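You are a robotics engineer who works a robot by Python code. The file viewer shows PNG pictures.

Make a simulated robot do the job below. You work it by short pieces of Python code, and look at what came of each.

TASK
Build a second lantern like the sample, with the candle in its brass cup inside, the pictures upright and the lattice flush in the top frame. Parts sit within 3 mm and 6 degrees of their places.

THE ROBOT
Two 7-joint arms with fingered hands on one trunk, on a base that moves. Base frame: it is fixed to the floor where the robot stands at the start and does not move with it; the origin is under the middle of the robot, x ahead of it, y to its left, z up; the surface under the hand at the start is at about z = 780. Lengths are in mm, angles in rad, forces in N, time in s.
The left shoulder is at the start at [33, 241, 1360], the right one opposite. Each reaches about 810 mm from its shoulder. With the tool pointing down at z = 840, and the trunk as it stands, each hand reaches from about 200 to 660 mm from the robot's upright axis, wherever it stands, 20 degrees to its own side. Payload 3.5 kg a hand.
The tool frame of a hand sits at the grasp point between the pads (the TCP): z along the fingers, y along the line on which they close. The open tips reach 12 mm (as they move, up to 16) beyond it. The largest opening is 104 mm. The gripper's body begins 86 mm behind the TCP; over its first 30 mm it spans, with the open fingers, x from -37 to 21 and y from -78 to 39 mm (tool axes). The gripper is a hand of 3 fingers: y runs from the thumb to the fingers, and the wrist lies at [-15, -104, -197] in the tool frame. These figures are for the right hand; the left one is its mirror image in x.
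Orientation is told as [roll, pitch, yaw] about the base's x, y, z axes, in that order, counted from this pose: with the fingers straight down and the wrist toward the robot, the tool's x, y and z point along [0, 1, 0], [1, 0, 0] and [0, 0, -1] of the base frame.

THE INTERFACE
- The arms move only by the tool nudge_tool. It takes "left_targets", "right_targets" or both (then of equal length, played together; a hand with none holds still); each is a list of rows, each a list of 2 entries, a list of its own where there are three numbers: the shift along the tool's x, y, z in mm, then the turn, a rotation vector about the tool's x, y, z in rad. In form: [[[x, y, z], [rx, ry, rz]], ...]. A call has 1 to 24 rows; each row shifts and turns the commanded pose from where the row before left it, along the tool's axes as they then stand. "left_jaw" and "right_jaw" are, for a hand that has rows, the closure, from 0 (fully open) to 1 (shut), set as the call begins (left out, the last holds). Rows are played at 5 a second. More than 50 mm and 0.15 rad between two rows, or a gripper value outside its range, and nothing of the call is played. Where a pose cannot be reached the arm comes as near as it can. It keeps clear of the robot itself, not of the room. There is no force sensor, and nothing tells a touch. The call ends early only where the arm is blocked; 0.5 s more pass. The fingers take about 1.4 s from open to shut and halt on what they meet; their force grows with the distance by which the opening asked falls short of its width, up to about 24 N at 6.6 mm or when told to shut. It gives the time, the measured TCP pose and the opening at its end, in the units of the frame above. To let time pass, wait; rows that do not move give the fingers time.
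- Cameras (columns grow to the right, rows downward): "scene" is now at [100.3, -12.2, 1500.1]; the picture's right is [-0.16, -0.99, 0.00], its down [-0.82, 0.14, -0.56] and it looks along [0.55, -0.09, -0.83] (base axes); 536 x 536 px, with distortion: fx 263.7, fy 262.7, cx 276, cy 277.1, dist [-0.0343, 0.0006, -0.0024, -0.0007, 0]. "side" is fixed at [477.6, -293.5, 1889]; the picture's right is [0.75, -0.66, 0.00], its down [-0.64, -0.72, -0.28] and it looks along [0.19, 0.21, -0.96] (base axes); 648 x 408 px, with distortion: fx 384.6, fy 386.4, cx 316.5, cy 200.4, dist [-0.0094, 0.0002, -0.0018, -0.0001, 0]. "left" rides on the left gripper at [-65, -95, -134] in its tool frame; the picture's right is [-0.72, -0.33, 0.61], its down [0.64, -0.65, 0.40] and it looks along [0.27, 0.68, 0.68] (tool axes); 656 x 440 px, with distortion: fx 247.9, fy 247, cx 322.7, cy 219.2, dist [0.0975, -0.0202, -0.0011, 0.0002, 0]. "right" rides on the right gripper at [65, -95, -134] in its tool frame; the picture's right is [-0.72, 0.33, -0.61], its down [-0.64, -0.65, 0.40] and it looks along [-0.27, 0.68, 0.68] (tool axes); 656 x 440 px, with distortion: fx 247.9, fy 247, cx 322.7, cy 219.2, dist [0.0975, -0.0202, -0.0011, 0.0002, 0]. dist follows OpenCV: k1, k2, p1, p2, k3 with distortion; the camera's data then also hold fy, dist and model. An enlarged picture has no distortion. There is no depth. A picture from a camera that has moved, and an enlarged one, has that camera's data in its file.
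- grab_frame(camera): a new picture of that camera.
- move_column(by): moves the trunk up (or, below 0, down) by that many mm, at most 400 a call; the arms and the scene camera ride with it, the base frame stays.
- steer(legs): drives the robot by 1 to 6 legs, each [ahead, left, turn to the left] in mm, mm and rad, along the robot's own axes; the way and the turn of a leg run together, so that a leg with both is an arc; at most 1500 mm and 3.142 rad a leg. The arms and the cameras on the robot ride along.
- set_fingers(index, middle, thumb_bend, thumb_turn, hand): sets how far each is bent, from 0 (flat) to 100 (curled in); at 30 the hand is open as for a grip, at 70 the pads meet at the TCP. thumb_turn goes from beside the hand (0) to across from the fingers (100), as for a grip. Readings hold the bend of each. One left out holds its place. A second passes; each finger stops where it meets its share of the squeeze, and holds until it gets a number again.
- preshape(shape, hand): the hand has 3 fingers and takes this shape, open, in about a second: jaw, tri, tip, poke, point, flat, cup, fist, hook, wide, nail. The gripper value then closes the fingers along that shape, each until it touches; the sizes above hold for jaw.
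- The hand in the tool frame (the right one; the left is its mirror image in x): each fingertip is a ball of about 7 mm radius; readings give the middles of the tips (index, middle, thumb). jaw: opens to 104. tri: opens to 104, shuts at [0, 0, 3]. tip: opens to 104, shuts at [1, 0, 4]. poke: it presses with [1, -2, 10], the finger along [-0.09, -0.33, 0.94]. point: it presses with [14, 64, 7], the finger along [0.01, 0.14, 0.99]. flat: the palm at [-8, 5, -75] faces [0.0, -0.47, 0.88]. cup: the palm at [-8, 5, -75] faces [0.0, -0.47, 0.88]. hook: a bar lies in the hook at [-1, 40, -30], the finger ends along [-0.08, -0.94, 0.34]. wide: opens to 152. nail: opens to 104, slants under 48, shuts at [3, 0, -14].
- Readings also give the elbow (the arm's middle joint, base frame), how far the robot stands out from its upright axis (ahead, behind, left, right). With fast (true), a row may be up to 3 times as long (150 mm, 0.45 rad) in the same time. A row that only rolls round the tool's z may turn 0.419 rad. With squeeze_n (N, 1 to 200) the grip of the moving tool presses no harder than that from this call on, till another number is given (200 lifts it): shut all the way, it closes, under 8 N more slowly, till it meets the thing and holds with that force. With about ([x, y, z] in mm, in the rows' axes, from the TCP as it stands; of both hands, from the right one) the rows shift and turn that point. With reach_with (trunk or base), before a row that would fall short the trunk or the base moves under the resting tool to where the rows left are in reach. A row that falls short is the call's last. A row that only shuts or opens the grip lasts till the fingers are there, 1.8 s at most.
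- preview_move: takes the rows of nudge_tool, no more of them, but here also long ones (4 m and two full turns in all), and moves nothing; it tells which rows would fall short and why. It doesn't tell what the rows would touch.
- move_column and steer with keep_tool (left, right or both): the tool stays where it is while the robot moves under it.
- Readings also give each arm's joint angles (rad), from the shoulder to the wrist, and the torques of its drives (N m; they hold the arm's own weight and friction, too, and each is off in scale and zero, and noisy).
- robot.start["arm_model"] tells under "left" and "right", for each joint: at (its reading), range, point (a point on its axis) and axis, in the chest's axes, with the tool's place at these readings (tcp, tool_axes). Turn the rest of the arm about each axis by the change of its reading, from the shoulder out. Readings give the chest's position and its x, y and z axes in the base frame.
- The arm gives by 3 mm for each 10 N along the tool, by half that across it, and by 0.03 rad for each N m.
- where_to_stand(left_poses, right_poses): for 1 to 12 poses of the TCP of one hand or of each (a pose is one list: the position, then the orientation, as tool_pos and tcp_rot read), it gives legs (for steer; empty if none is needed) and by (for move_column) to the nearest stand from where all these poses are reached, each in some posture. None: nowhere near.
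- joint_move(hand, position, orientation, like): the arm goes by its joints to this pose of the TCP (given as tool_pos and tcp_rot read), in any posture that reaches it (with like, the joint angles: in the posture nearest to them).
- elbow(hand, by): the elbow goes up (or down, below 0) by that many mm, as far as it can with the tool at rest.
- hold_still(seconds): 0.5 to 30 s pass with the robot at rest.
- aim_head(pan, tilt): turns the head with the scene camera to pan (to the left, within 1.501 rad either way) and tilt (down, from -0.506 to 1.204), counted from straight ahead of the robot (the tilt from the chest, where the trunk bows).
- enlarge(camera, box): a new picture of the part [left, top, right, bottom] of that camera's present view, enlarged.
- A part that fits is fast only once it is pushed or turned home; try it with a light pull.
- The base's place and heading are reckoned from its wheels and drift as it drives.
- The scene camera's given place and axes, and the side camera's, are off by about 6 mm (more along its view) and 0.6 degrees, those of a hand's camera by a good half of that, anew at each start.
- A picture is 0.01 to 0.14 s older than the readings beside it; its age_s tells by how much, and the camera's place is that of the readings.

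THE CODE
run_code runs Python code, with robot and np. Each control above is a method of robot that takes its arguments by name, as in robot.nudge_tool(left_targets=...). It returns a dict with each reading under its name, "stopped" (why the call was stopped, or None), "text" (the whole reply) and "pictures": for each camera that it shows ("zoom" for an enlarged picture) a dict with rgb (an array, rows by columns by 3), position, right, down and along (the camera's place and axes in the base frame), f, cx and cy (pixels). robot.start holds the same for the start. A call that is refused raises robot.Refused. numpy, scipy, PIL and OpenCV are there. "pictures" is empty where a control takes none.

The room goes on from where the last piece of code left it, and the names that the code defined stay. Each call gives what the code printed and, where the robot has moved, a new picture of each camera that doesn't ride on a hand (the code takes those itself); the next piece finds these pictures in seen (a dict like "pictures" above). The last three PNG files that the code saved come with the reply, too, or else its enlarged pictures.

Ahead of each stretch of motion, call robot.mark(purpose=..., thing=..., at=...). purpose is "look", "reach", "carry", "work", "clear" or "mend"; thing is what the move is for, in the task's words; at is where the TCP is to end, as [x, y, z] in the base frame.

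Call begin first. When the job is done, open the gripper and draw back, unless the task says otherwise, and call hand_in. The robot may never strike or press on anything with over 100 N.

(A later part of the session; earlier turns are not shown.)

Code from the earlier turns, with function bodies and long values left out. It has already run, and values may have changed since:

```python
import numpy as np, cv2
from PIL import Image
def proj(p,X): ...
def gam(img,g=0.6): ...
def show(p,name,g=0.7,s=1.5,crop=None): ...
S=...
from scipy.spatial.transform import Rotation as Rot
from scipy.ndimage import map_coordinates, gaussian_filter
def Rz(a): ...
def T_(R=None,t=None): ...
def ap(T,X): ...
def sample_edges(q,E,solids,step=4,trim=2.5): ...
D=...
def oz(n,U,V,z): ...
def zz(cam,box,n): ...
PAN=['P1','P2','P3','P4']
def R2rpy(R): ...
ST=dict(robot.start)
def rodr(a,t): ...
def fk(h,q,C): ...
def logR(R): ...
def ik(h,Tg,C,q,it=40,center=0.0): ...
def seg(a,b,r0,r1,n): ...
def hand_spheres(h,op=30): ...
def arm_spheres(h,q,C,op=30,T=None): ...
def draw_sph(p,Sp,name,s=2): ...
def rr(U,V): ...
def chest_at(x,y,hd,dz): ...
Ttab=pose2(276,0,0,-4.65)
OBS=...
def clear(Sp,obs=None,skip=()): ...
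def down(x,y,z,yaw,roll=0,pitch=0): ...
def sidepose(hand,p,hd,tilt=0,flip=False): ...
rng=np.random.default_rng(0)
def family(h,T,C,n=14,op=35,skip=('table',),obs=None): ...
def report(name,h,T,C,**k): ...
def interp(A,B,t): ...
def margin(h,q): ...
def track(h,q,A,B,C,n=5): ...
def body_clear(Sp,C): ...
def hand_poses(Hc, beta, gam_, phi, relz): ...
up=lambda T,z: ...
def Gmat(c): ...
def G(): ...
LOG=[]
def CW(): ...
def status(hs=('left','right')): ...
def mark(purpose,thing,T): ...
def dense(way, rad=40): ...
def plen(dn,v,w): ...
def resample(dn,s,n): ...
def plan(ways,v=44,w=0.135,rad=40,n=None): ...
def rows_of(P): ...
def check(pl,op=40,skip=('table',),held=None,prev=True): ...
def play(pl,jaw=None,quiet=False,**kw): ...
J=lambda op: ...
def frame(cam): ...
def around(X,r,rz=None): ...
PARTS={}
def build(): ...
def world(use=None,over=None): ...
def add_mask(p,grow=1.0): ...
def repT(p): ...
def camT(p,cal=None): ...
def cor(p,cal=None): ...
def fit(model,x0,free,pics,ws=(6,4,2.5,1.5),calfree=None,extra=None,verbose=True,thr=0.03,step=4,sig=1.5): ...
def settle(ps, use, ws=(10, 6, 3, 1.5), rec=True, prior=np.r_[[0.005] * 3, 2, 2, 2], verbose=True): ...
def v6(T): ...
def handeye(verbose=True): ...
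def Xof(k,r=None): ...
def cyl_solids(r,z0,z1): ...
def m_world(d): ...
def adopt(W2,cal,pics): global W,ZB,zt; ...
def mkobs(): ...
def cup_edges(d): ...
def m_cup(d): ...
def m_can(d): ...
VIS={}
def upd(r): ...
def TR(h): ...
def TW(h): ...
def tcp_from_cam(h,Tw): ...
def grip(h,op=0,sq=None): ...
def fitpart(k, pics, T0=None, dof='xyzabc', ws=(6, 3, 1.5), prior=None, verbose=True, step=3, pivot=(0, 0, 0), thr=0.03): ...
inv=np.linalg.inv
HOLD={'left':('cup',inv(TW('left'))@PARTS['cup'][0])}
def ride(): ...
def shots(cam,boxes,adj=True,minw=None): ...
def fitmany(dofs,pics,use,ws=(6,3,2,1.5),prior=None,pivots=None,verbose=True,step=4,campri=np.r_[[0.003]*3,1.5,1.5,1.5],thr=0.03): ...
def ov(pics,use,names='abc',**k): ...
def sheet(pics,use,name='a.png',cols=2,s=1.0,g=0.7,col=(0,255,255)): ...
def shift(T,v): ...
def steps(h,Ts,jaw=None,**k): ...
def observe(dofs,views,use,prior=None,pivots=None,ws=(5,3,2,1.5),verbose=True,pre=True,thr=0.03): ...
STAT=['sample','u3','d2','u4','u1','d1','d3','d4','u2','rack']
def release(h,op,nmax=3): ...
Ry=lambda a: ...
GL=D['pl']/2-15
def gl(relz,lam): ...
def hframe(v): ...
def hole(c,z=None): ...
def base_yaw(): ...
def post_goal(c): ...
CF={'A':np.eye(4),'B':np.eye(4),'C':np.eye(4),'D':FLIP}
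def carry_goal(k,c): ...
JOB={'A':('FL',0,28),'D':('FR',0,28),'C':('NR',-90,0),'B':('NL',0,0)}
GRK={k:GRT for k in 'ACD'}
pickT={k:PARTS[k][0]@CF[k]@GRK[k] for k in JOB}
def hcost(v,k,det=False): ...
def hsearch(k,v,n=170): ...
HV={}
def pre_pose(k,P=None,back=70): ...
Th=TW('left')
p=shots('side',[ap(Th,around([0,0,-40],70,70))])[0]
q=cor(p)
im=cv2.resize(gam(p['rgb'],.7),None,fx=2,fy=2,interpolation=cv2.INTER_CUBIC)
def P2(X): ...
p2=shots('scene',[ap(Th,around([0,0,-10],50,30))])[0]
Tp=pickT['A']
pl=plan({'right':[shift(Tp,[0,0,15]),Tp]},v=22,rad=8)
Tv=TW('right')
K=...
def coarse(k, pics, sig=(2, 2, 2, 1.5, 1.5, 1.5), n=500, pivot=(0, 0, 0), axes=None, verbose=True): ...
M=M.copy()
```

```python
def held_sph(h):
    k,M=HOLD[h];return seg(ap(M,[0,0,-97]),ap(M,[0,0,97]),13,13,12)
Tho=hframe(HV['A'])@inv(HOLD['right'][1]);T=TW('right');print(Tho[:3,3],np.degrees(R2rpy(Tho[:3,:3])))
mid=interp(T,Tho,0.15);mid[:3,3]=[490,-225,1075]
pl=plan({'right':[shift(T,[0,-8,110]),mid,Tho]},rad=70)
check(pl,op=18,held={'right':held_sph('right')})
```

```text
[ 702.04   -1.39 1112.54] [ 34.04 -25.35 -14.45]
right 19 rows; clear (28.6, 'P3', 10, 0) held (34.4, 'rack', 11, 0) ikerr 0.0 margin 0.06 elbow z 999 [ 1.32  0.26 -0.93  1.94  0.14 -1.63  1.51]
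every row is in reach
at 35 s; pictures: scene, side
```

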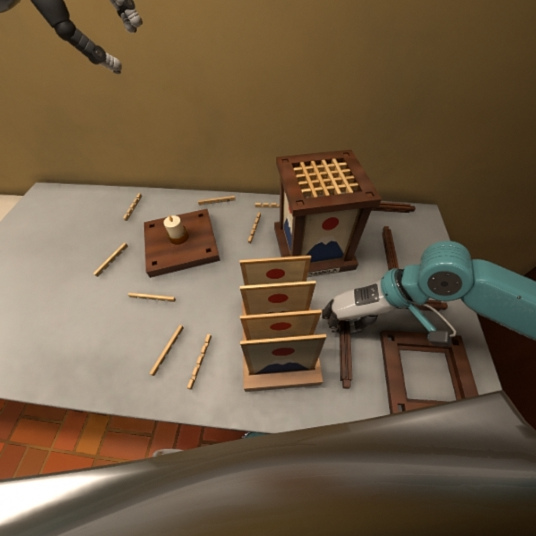

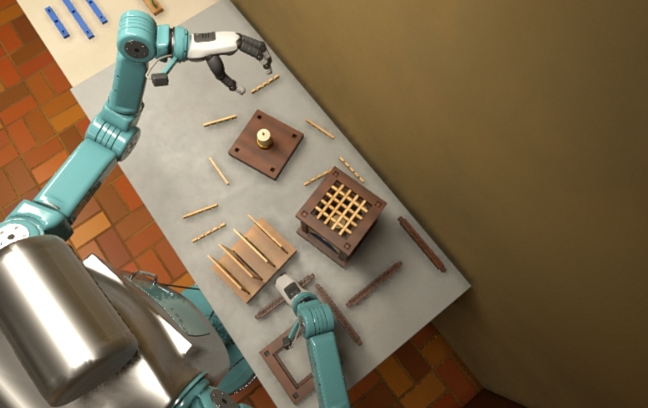

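```python
pl['left']=[TW('left')]*len(pl['right'])
mark('carry','post',Tho);play(pl,jaw={'left':J(38)})
def obs_held(k,views,dofs=None,use=None,sig=(1,1,1,1,1,1),pivot=(0,0,0),prior=None,ws=(3,2,1.5),n=400,verbose=True,pre=True,thr=0.03):
    use=STAT+['base','frame']+PAN if use is None else use;use=[u for u in use if u!=k]
    ride();K=[]
    for cam,boxes in views.items(): K+=shots(cam,[Xof(b) if isinstance(b,str) else b for b in boxes])
    if pre:
        fitmany({},[p for p in K if p['cam']!='side'],use,ws=(10,5,2.5),verbose=False,step=6);ride()
    if n: coarse(k,K,sig=sig,pivot=pivot,n=n,verbose=verbose)
    dd={k:'xyzabc'};dd.update(dofs or {});pr={k:2,'base':0.5};pr.update(prior or {})
    fitmany(dd,K,use,ws=ws,prior=pr,pivots={k:pivot},verbose=verbose,thr=thr)
    return K
K=obs_held('A',{'left':['A','sample'],'right':['A','sample','base'],'side':['A'],'scene':['A','sample','base']},sig=(1.5,1.5,1.5,1,1,1.5))
print(HOLD['right'][1],inv(TW('left'))@PARTS['A'][0],ST['right_fingertips']);sheet(K,['A'])
```

```text
right at [ 703.74   -2.43 1112.24] [ 33.96 -25.5  -14.48] err [ 1.7  -1.04 -0.3 ] [-0.11 -0.13 -0.06] open 8.6 elb [503.4, -301.9, 1037.7]
left at [ 695.12  138.43 1193.02] [-27.58 -24.93 -14.13] err [0.  0.2 0. ] [0. 0. 0.] open 38.2 elb [395.1, 308.0, 1080.2]
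  coarse A [-0.92  2.82 -3.37 -2.9   1.28  0.81] score 0.215 from 0.132
  le:533/739(0.31) le:1130/1193(0.22) ri:352/480(0.48) ri:474/526(0.22) ri:611/627(0.15) si:721/1029(0.19) sc:151/152(0.38) sc:1138/1153(0.15) sc:783/792(0.20)
  A.x=0.18(0.09)  A.y=0.26(0.13)  A.z=0.06(0.10)  A.a=0.25(0.06)  A.b=-1.44(0.17)  A.c=-1.38(0.13)
   left adj [-0.05  0.12  0.01] [-2.19  0.18 -0.01] sd 0.27
   right adj [ 0.1   0.01 -0.21] [0.24 0.99 0.65] sd 0.15
   scene adj [ 0.01  0.01 -0.01] [-0.19  0.34  0.21] sd 0.20
[[-0.03 -0.06  1.   15.39]
 [-0.01  1.    0.06 -1.35]
 [-1.   -0.01 -0.03  6.44]
 [ 0.    0.    0.    1.  ]] [[ -0.89  -0.04   0.45 -65.44]
 [ -0.02   1.     0.05   4.59]
 [ -0.45   0.04  -0.89 134.72]
 [  0.     0.     0.     1.  ]] [[3.8, 10.4, 4.0], [-9.8, 8.6, 4.4], [0.5, -17.0, 3.1]]
at 40 s; pictures: scene, side
```

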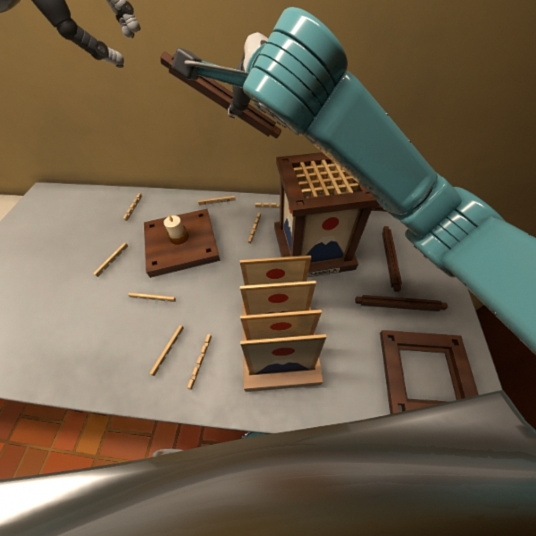

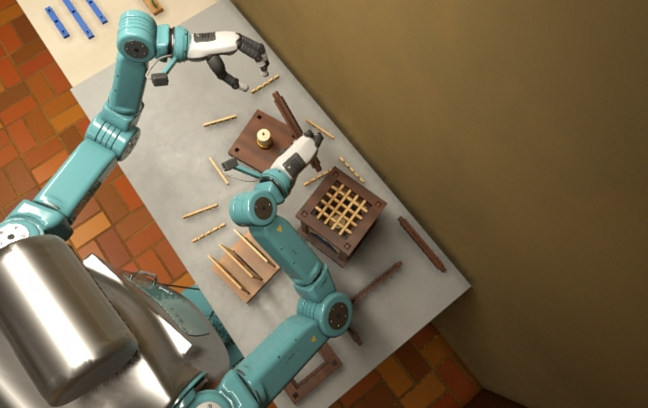

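```python
sheet([K[0],K[2],K[5]],['A'],'a.png')
Th=TW('right');pp=shots('right',[ap(Th,around([0,0,0],18))])+shots('left',[ap(Th,around([0,0,0],25))])+shots('side',[ap(Th,around([0,0,0],25))],minw=60)+shots('scene',[ap(Th,around([0,0,0],25))],minw=60)
sheet(pp,None,'b.png',g=0.55)
```

```text
at 40 s; pictures: a.png, b.png
```

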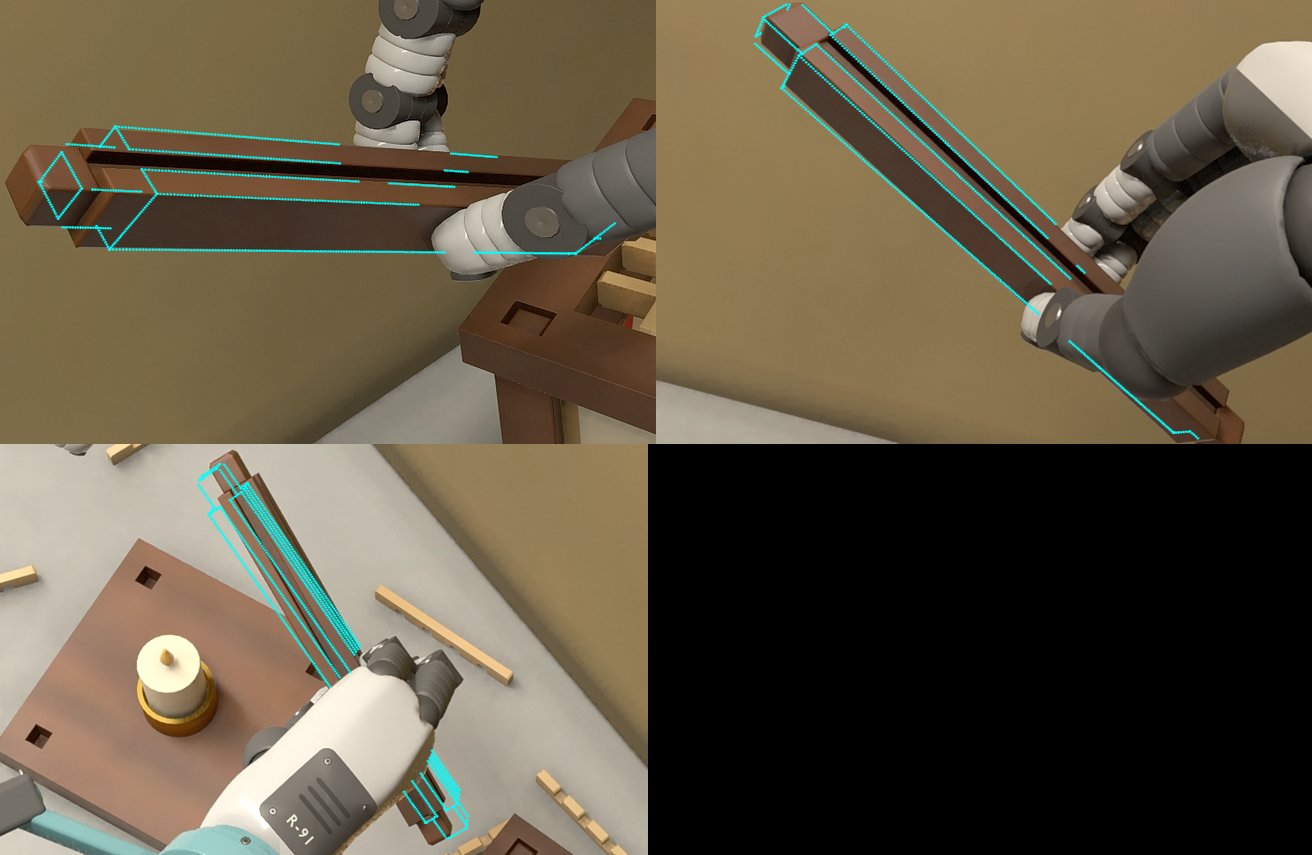

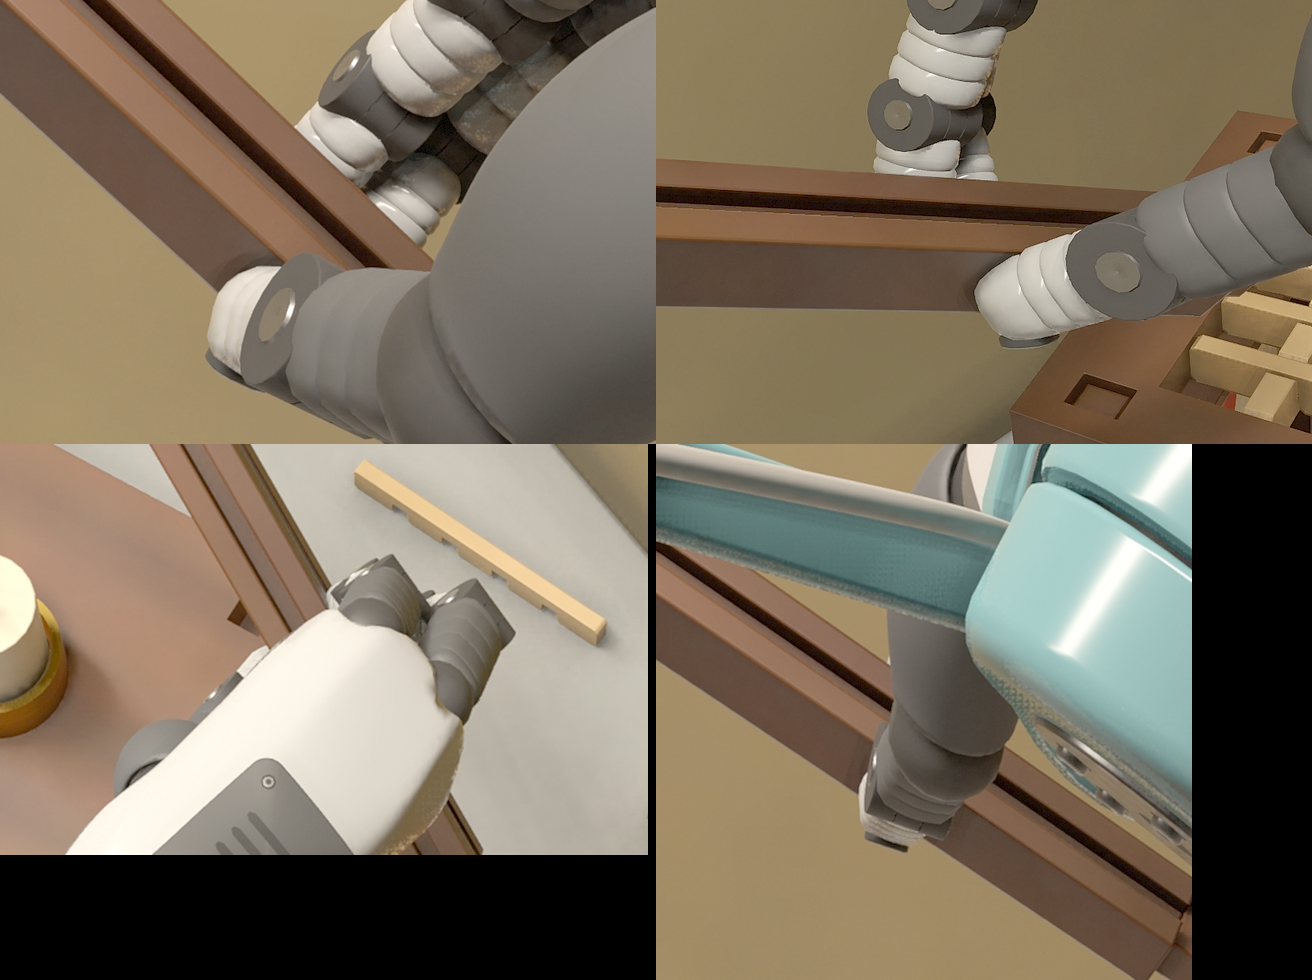

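```python
def init_side(h,k,M):
    f=np.array(ST[h+'_fingertips']);d=f[0]-f[1];a=np.arctan2(d[1],d[0]) if d[0]>0 else np.arctan2(-d[1],-d[0])
    yc=((f[0,1]+f[1,1])/2+f[2,1])/2-0.6
    M2=M.copy();M2[1,3]=0;M2=T_(Rz(a),[0,yc,0])@M2;HOLD[h]=(k,M2);ride()
init_side('right','A',inv(GRK['A'])@inv(CF['A']))
coarse('A',K,sig=(1.2,1.2,2,2,2,2),pivot=(0,0,-20),n=900)
fitmany({'A':'xyzabc'},K,STAT+['base','frame']+PAN,ws=(4,2.5,1.5),prior={'A':2})
print(HOLD['right'][1],inv(TW('left'))@PARTS['A'][0]);sheet([K[0],K[2],K[5]],['A'],'a.png')
```

```text
coarse A [-0.14  0.62 -1.07  0.41 -2.54  0.33] score 0.302 from 0.189
  le:761/795(0.27) le:1206/1224(0.21) ri:477/487(0.40) ri:503/534(0.21) ri:613/628(0.16) si:1015/1032(0.21) sc:156/156(0.33) sc:1138/1153(0.15) sc:783/792(0.20)
  A.x=-0.04(0.05)  A.y=-0.71(0.09)  A.z=-0.21(0.07)  A.a=-0.20(0.04)  A.b=-0.61(0.12)  A.c=-0.43(0.08)
   left adj [-0.05  0.11  0.  ] [-2.16  0.29 -0.03] sd 0.22
   right adj [ 0.08  0.   -0.2 ] [0.35 0.9  0.8 ] sd 0.13
   scene adj [ 0.01  0.02 -0.01] [-0.19  0.35  0.22] sd 0.20
[[ 0.05 -0.12  0.99 18.04]
 [-0.    0.99  0.12 -1.5 ]
 [-1.   -0.01  0.05  6.17]
 [ 0.    0.    0.    1.  ]] [[ -0.85  -0.07   0.52 -64.43]
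 [ -0.01   0.99   0.12   4.59]
 [ -0.52   0.1   -0.85 132.33]
 [  0.     0.     0.     1.  ]]
at 40 s; pictures: a.png
```

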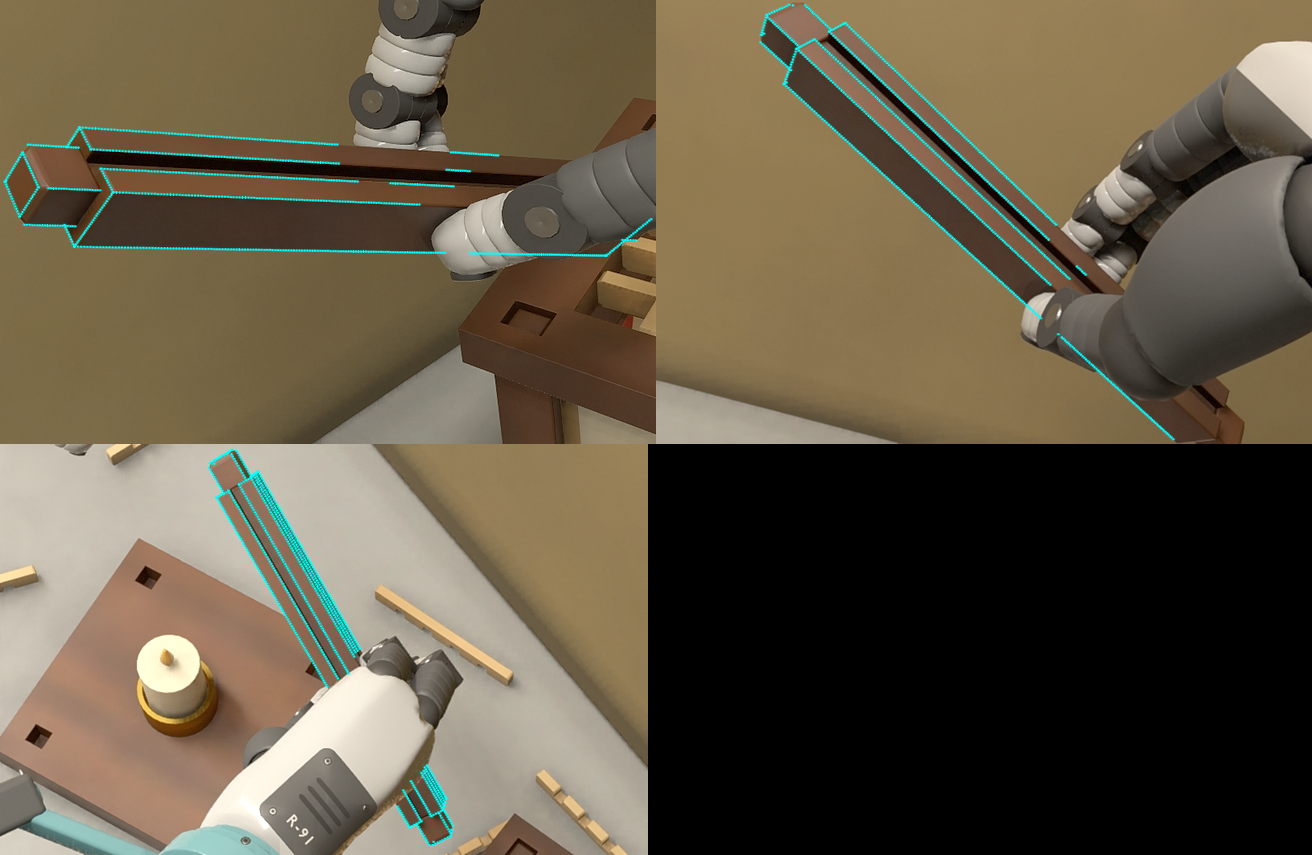

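```python
k='A';P=PARTS[k][0]@CF[k];Tg=P@gl(*JOB[k][1:])
pl=plan({'left':[pre_pose(k,P,42),Tg]},v=20,rad=12)
check(pl,op=38)
mark('reach','post',Tg);Mr=HOLD['right'][1];play(pl)
K=obs_held('A',{'left':['A',ap(Tg,around([0,0,0],22)),'sample'],'right':['A','sample','base'],'side':['A']},sig=(.7,.7,.7,.5,.5,.5),n=200)
print(inv(TW('left'))@PARTS[k][0]@CF[k]@T_(t=[0,0,GL]));sheet(K[:2]+K[3:4],['A'])
```

```text
left 4 rows; clear (160.9, 'wall', 19, 2) held - ikerr 0.0 margin 0.58 elbow z 1076 [ 1.36  0.26 -0.39  1.4   1.16 -1.36  0.21]
every row is in reach
left at [ 710.24   75.13 1155.99] [-28.32 -21.89 -20.78] err [-1.04 -2.03 -0.43] [-0.13  0.03  0.08] open 38.3 elb [406.8, 271.6, 1072.4]
  coarse A [-0.64 -0.95  0.4   1.88 -0.37 -0.07] score 0.232 from 0.141
  le:531/640(0.28) le:305/356(0.26) le:1224/1257(0.20) ri:432/462(0.40) ri:509/549(0.22) ri:605/625(0.16) si:900/1026(0.21)
  A.x=-0.80(0.08)  A.y=-1.08(0.15)  A.z=0.19(0.10)  A.a=-0.62(0.05)  A.b=0.64(0.12)  A.c=0.75(0.10)
   left adj [-0.03  0.11 -0.05] [-1.72 -0.48 -0.46] sd 0.20
   right adj [ 0.07  0.07 -0.08] [-0.4   0.06  1.72] sd 0.15
[[-0.88  0.03  0.48  2.83]
 [ 0.01  1.   -0.04 -3.87]
 [-0.48 -0.03 -0.88  3.82]
 [ 0.    0.    0.    1.  ]]
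at 41 s; pictures: scene, side, a.png
```

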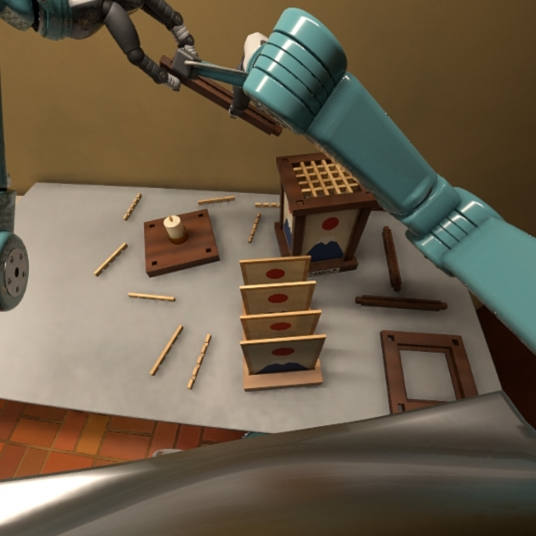

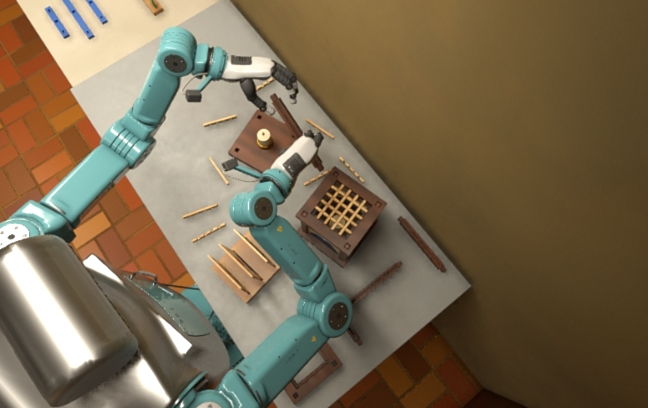

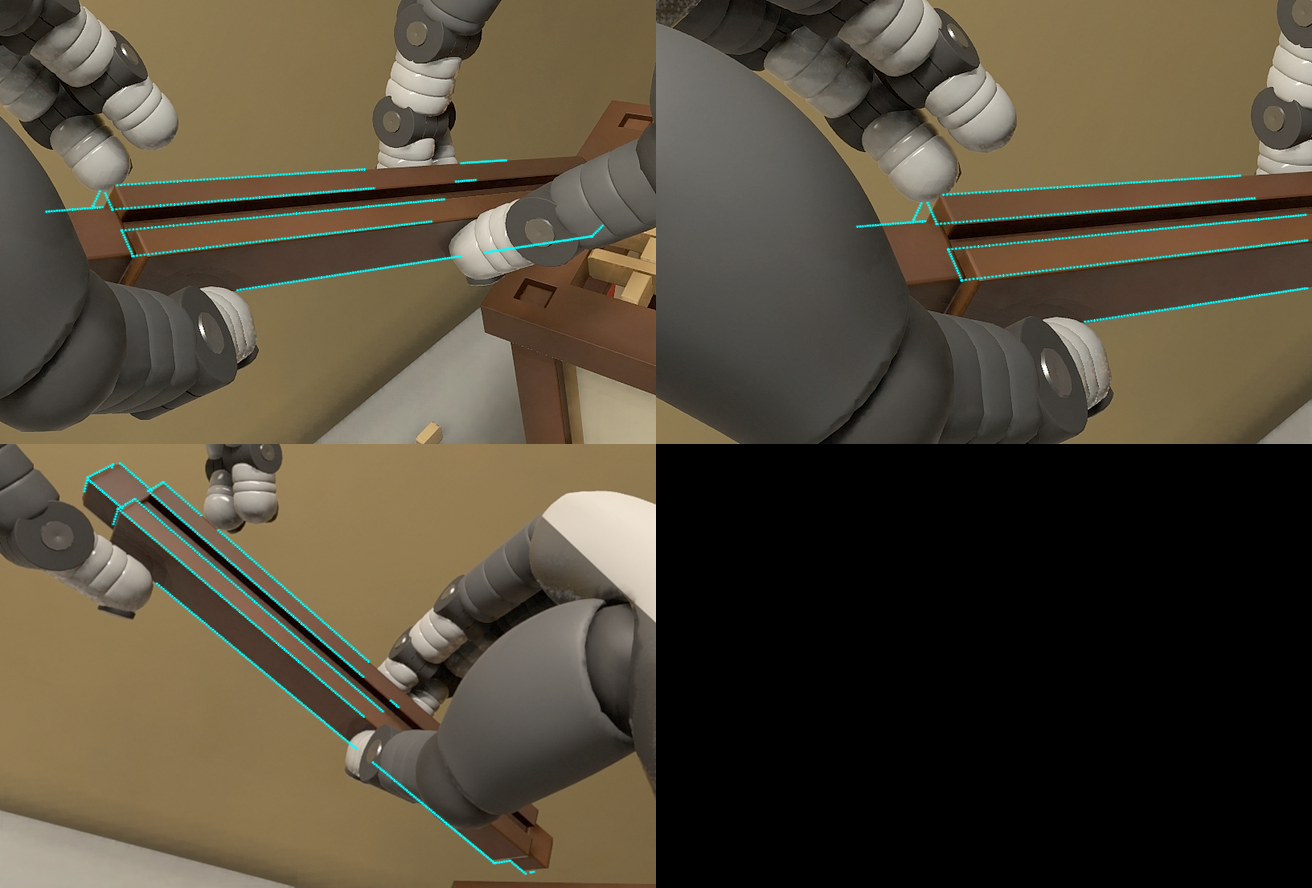

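```python
for l in LOG[-5:]: print(l['time_s'],l['right_fingertips'],l['right_bend'],l['right_opening'])
T=TW('left');steps('left',[T@T_(t=[0.8,-2.5,0])],jaw=0 if False else None,quiet=True)
grip('left',0,14)
print(ST['right_fingertips'])
Tg=TW('left')
pp=shots('left',[ap(Tg,around([0,0,0],22))])+shots('right',[ap(Tg,around([0,0,0],22))]);sheet(pp,None,g=0.6)
```

```text
32.7 [[6.3, 27.2, 3.9], [-11.2, 24.6, 3.6], [-0.7, -27.5, 2.4]] [55.0, 56.0, 55.0, 100.0] 37.7
33.9 [[6.3, 27.2, 3.9], [-11.2, 24.6, 3.6], [-0.7, -27.5, 2.4]] [55.0, 56.0, 55.0, 100.0] 37.7
35.4 [[6.1, 10.5, 4.0], [-11.3, 10.4, 4.5], [-0.3, -17.2, 3.2]] [68.0, 68.0, 62.0, 100.0] 13.0
39.6 [[3.8, 10.4, 4.0], [-9.8, 8.6, 4.4], [0.5, -17.0, 3.1]] [67.0, 69.0, 62.0, 100.0] 8.6
40.8 [[3.8, 10.4, 4.0], [-9.9, 10.4, 4.4], [-1.4, -16.9, 3.1]] [68.0, 68.0, 62.0, 100.0] 8.5
left opening 13.4 tips [[-5.7, 11.4, 4.0], [11.0, 10.6, 4.3], [-0.3, -18.1, 3.6]] bend [67.0, 68.0, 63.0, 100.0] t 43.2
[[3.8, 10.4, 4.0], [-11.9, 9.6, 4.7], [-1.2, -16.2, 2.4]]
at 43 s; pictures: scene, side, a.png
```

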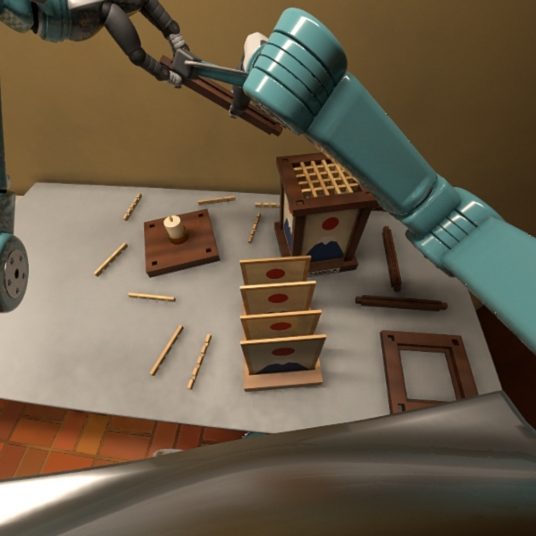

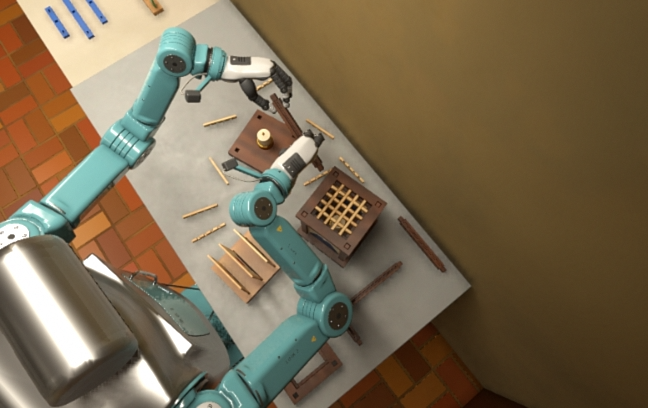

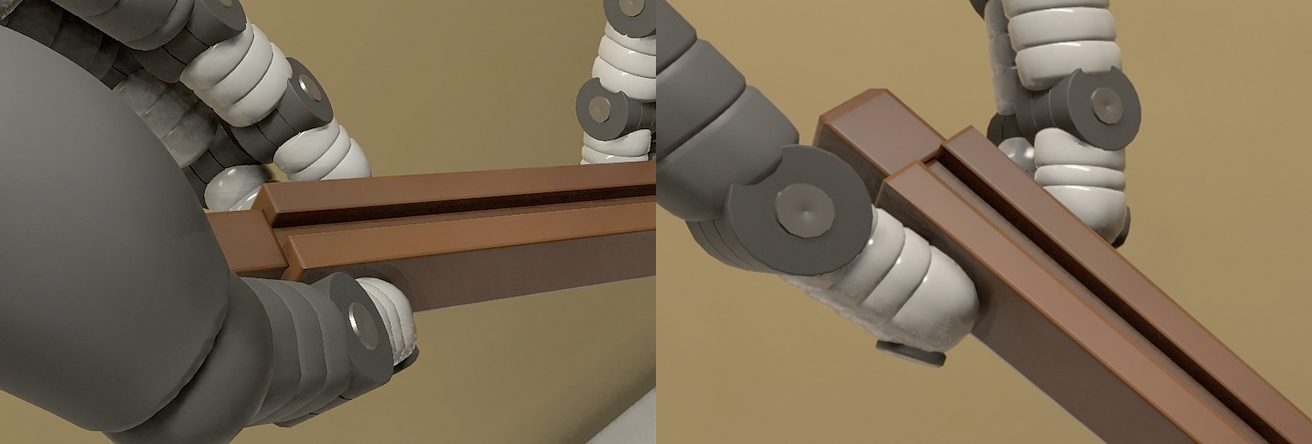

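```python
p=zz('side',[400,300,540,400],'s_wall');show(p,'a.png',0.5,2)
```

```text
at 43 s; pictures: a.png
```

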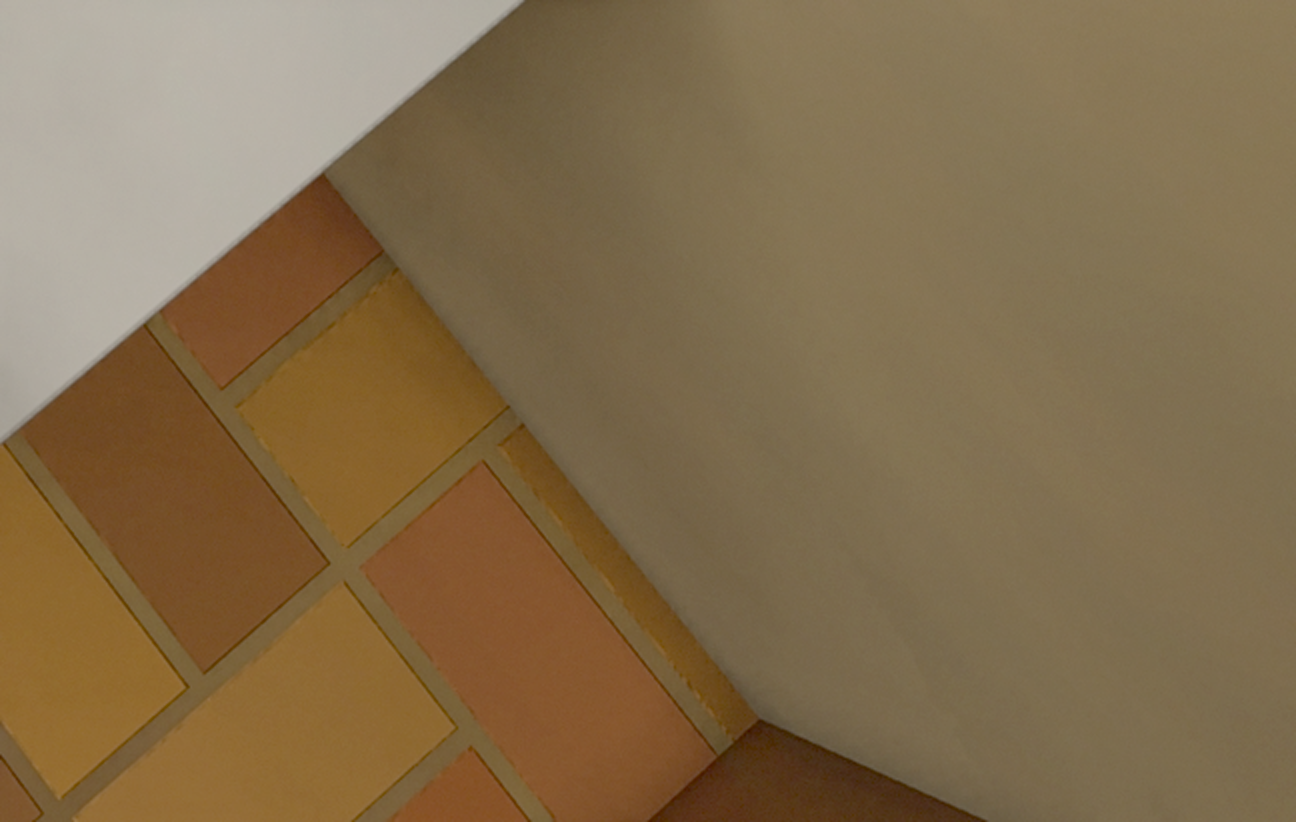

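```python
S['s_wall']=2
a=oz('s_wall',325,174,0);b=oz('s_wall',759,719,0);print(a,b,np.degrees(np.arctan2(*(a-b)[:2])))
print('wall in table frame',ap(inv(Ttab),a),ap(inv(Ttab),b),'D',ap(inv(Ttab),PARTS['D'][0][:3,3]),'d2',ap(inv(Ttab),Xof('d2'))[:,0].max(),'u4',ap(inv(Ttab),PARTS['u4'][0][:3,3]))
```

```text
[ 856.04 -684.13    0.  ] [  825.02 -1042.59     0.  ] 4.9461113368176886
wall in table frame [ 633.59 -634.85    0.  ] [ 631.73 -994.65    0.  ] D [ 586.53 -309.12  787.87] d2 592.5566441722144 u4 [567.87  -8.81 778.94]
at 43 s; pictures: none, as the robot has not moved
```

```python
def gridpic(h,cam,x,name,s=2,box=([0,15,-30],45,45)):
    Th=TW(h);p=shots(cam,[ap(Th,around(*box))],minw=60)[0];q=cor(p);im=cv2.resize(gam(p['rgb'],.6),None,fx=s,fy=s,interpolation=cv2.INTER_CUBIC)
    P2=lambda X:tuple(((proj(q,ap(Th,X))[0]+.5)*s-.5).round().astype(int).tolist())
    for y in range(-50,61,10): cv2.line(im,P2([x,y,-80]),P2([x,y,20]),(255,0,0) if y%50==0 else (0,160,255),1)
    for z in range(-80,21,10): cv2.line(im,P2([x,-50,z]),P2([x,60,z]),(255,0,0) if z%50==0 else (0,160,255),1)
    for t in ST[h+'_fingertips']: cv2.circle(im,P2(t),4,(0,255,0),-1)
    Image.fromarray(im).save(name);print('camera in tool frame',ap(inv(Th),q['position']))
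gridpic('left','side',18,'a.png');gridpic('right','side',-18,'b.png')
```

```text
camera in tool frame [-716.93  200.23 -427.24]
camera in tool frame [ 147.82  209.31 -823.96]
at 43 s; pictures: a.png, b.png
```

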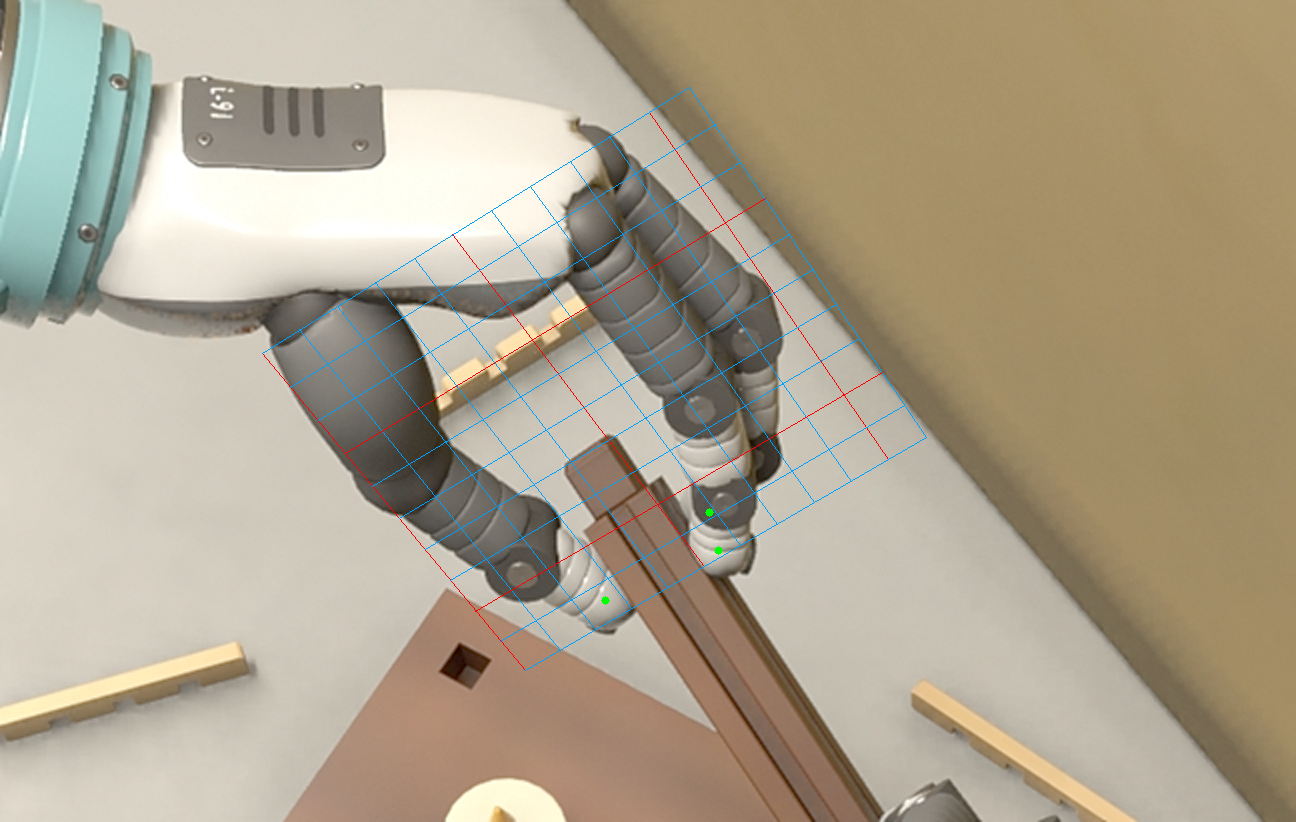

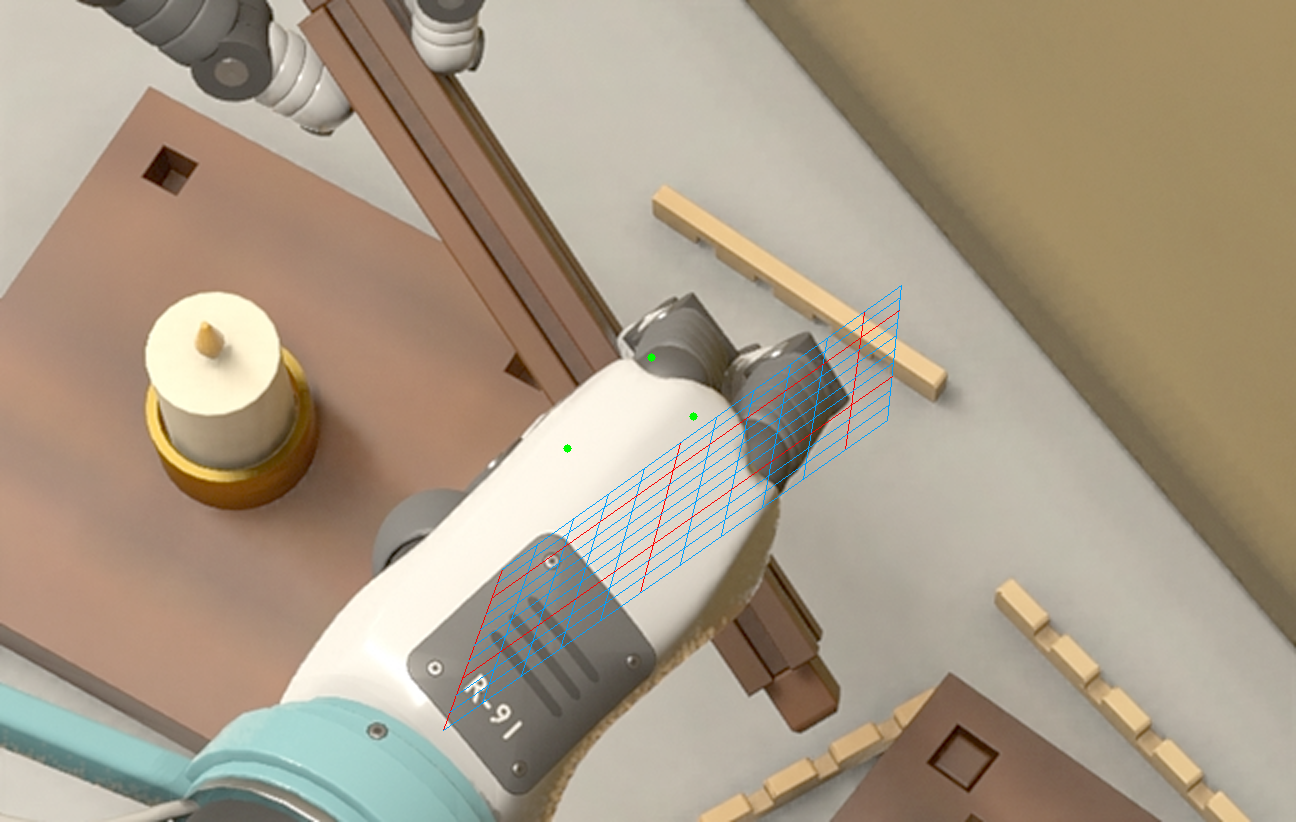

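```python
OBS['wall']=(Ttab,(635,900,-2000,2000,0,2500))
def hand_spheres(h,op=30):
    s=1 if h=='right' else -1;o=op/2+7.5;pm=np.interp(o,[7,10.5,35,59],[45,47,60,74])-9;pi_=np.interp(o,[7,10.5,35,59],[35,37,53,70])-9
    L=[seg((-15,-104,-197),(-15,-104,-197),52,52,1),seg((-15,-66,-150),(-12,-50,-130),38,34,2),seg((-9,-35,-112),(-6,10,-85),31,26,4),
       seg((8,24,-70),(6,pi_,-24),10,9,4),seg((6,pi_,-24),(6,o,3),9,7.5,5),
       seg((-16,28,-72),(-14,pm,-30),10,9,4),seg((-14,pm,-30),(-11,o,3),9,7.5,5),
       seg((0,-45,-85),(0,-np.interp(o,[10,35,59],[42,47,58]),-42),19,13,4),seg((0,-np.interp(o,[10,35,59],[42,47,58]),-42),(0,-o,2),11,8,5),
       seg((69,-105,-144),(69,-105,-144),21,21,1),seg((10,-80,-165),(62,-108,-155),12,12,4)]
    A=np.concatenate(L);A[:,0]*=s;return A
k='A';Ml=inv(TW('left'))@PARTS[k][0]
mark('clear','post',TW('right')@T_(t=[0,0,-60]));release('right',54)
HOLD.clear();HOLD['left']=(k,inv(gl(*JOB[k][1:]))@inv(CF[k]));HOLD['left'][1][1,3]-=3
pickT['D']=PARTS['D'][0]@CF['D']@GRK['D']@T_(t=[0,-15.5,0])
def hover_goal(k,dz): return shift(post_goal(JOB[k][0]),[0,0,dz])@(T_(Rz(np.pi/2))@inv(CF[k]) if k=='D' else np.eye(4))
Th=hover_goal(k,D['tl']+9)@inv(HOLD['left'][1]);Tl=TW('left');Tr=TW('right')
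ax=(PARTS[k][0]@CF[k])[:3,2]
hovD=shift(pickT['D'],[-10,0,45])
m=interp(Tr,hovD,.7);m[:3,3]=[760,-370,1075]
pl=plan({'left':[shift(Tl,ax*40),shift(Th,[0,0,130]),Th],'right':[Tr@T_(t=[0,0,-55]),m,hovD]},rad={'left':[20,60],'right':[25,80]})
check(pl,op=54,held={'left':held_sph('left')})
# gap between the carried post and the opened right hand, row by row
for i in range(1,8):
    A=held_sph('left');A[:,:3]=ap(pl['left'][i],A[:,:3]);B=hand_spheres('right',54);B[:,:3]=ap(pl['right'][i],B[:,:3])
    print(i,round((np.linalg.norm(A[:,None,:3]-B[None,:,:3],axis=2)-A[:,None,3]-B[None,:,3]).min()),end='; ')
```

```text
right opening 52.4 tries 1 t 44.9
left 16 rows; clear (99.9, 'candle', 15, 15) held (-1.7, 'base', 0, 15) ikerr 0.0 margin 0.49 elbow z 1070 [ 1.32  0.52 -0.64  1.13  1.3  -1.31 -1.27]
right 16 rows; clear (14.3, 'wall', 19, 15) held - ikerr 0.0 margin 0.23 elbow z 1024 [ 1.02  0.77 -0.72  1.25  0.69 -1.1   0.55]
every row is in reach
1 13; 2 47; 3 84; 4 139; 5 202; 6 268; 7 336;
at 45 s; pictures: scene, side
```

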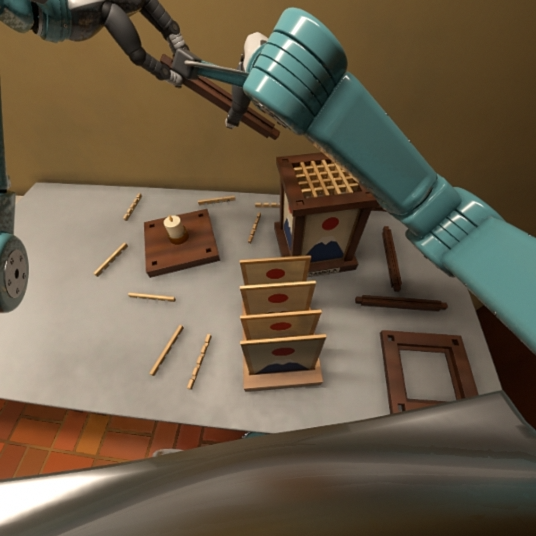

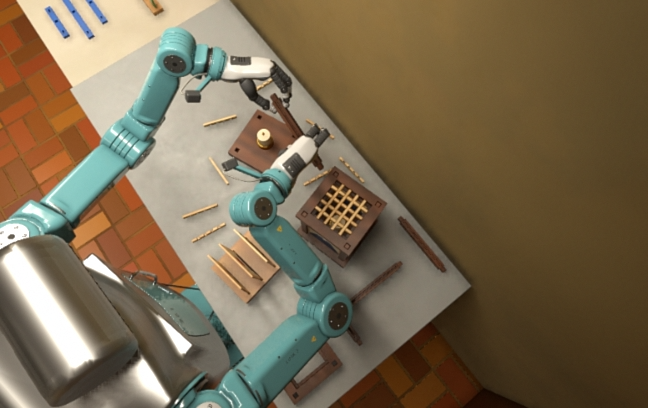

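```python
PIV=lambda k:(0,0,GL if k!='D' else -GL)
K=obs_held('A',{'left':['A','sample'],'right':['A','sample','base'],'side':['A']},sig=(1.5,1.5,1.5,2.5,2.5,3),n=900,pivot=PIV(k),ws=(4,2.5,1.5))
print(HOLD['left'][1]@CF[k]@T_(t=[0,0,GL]),ST['left_fingertips']);sheet([K[0],K[2],K[-1]],['A'])
```

```text
coarse A [ 1.    0.92 -0.34  2.72  3.8  -1.55] score 0.321 from 0.168
  le:809/855(0.31) le:1379/1401(0.20) ri:472/478(0.27) ri:571/595(0.19) ri:603/623(0.16) si:973/998(0.21)
  A.x=-0.46(0.08)  A.y=-0.34(0.12)  A.z=0.04(0.11)  A.a=0.22(0.04)  A.b=0.21(0.12)  A.c=0.35(0.09)
   left adj [-0.05  0.01  0.04] [-0.78 -0.58  0.59] sd 0.19
   right adj [ 0.08  0.07 -0.07] [-0.42  0.14  1.65] sd 0.14
[[-0.91  0.    0.41  0.  ]
 [-0.02  1.   -0.05 -2.5 ]
 [-0.41 -0.05 -0.91  3.41]
 [ 0.    0.    0.    1.  ]] [[-5.7, 11.4, 4.0], [11.6, 10.5, 4.2], [0.3, -16.8, 2.6]]
at 45 s; pictures: a.png
```

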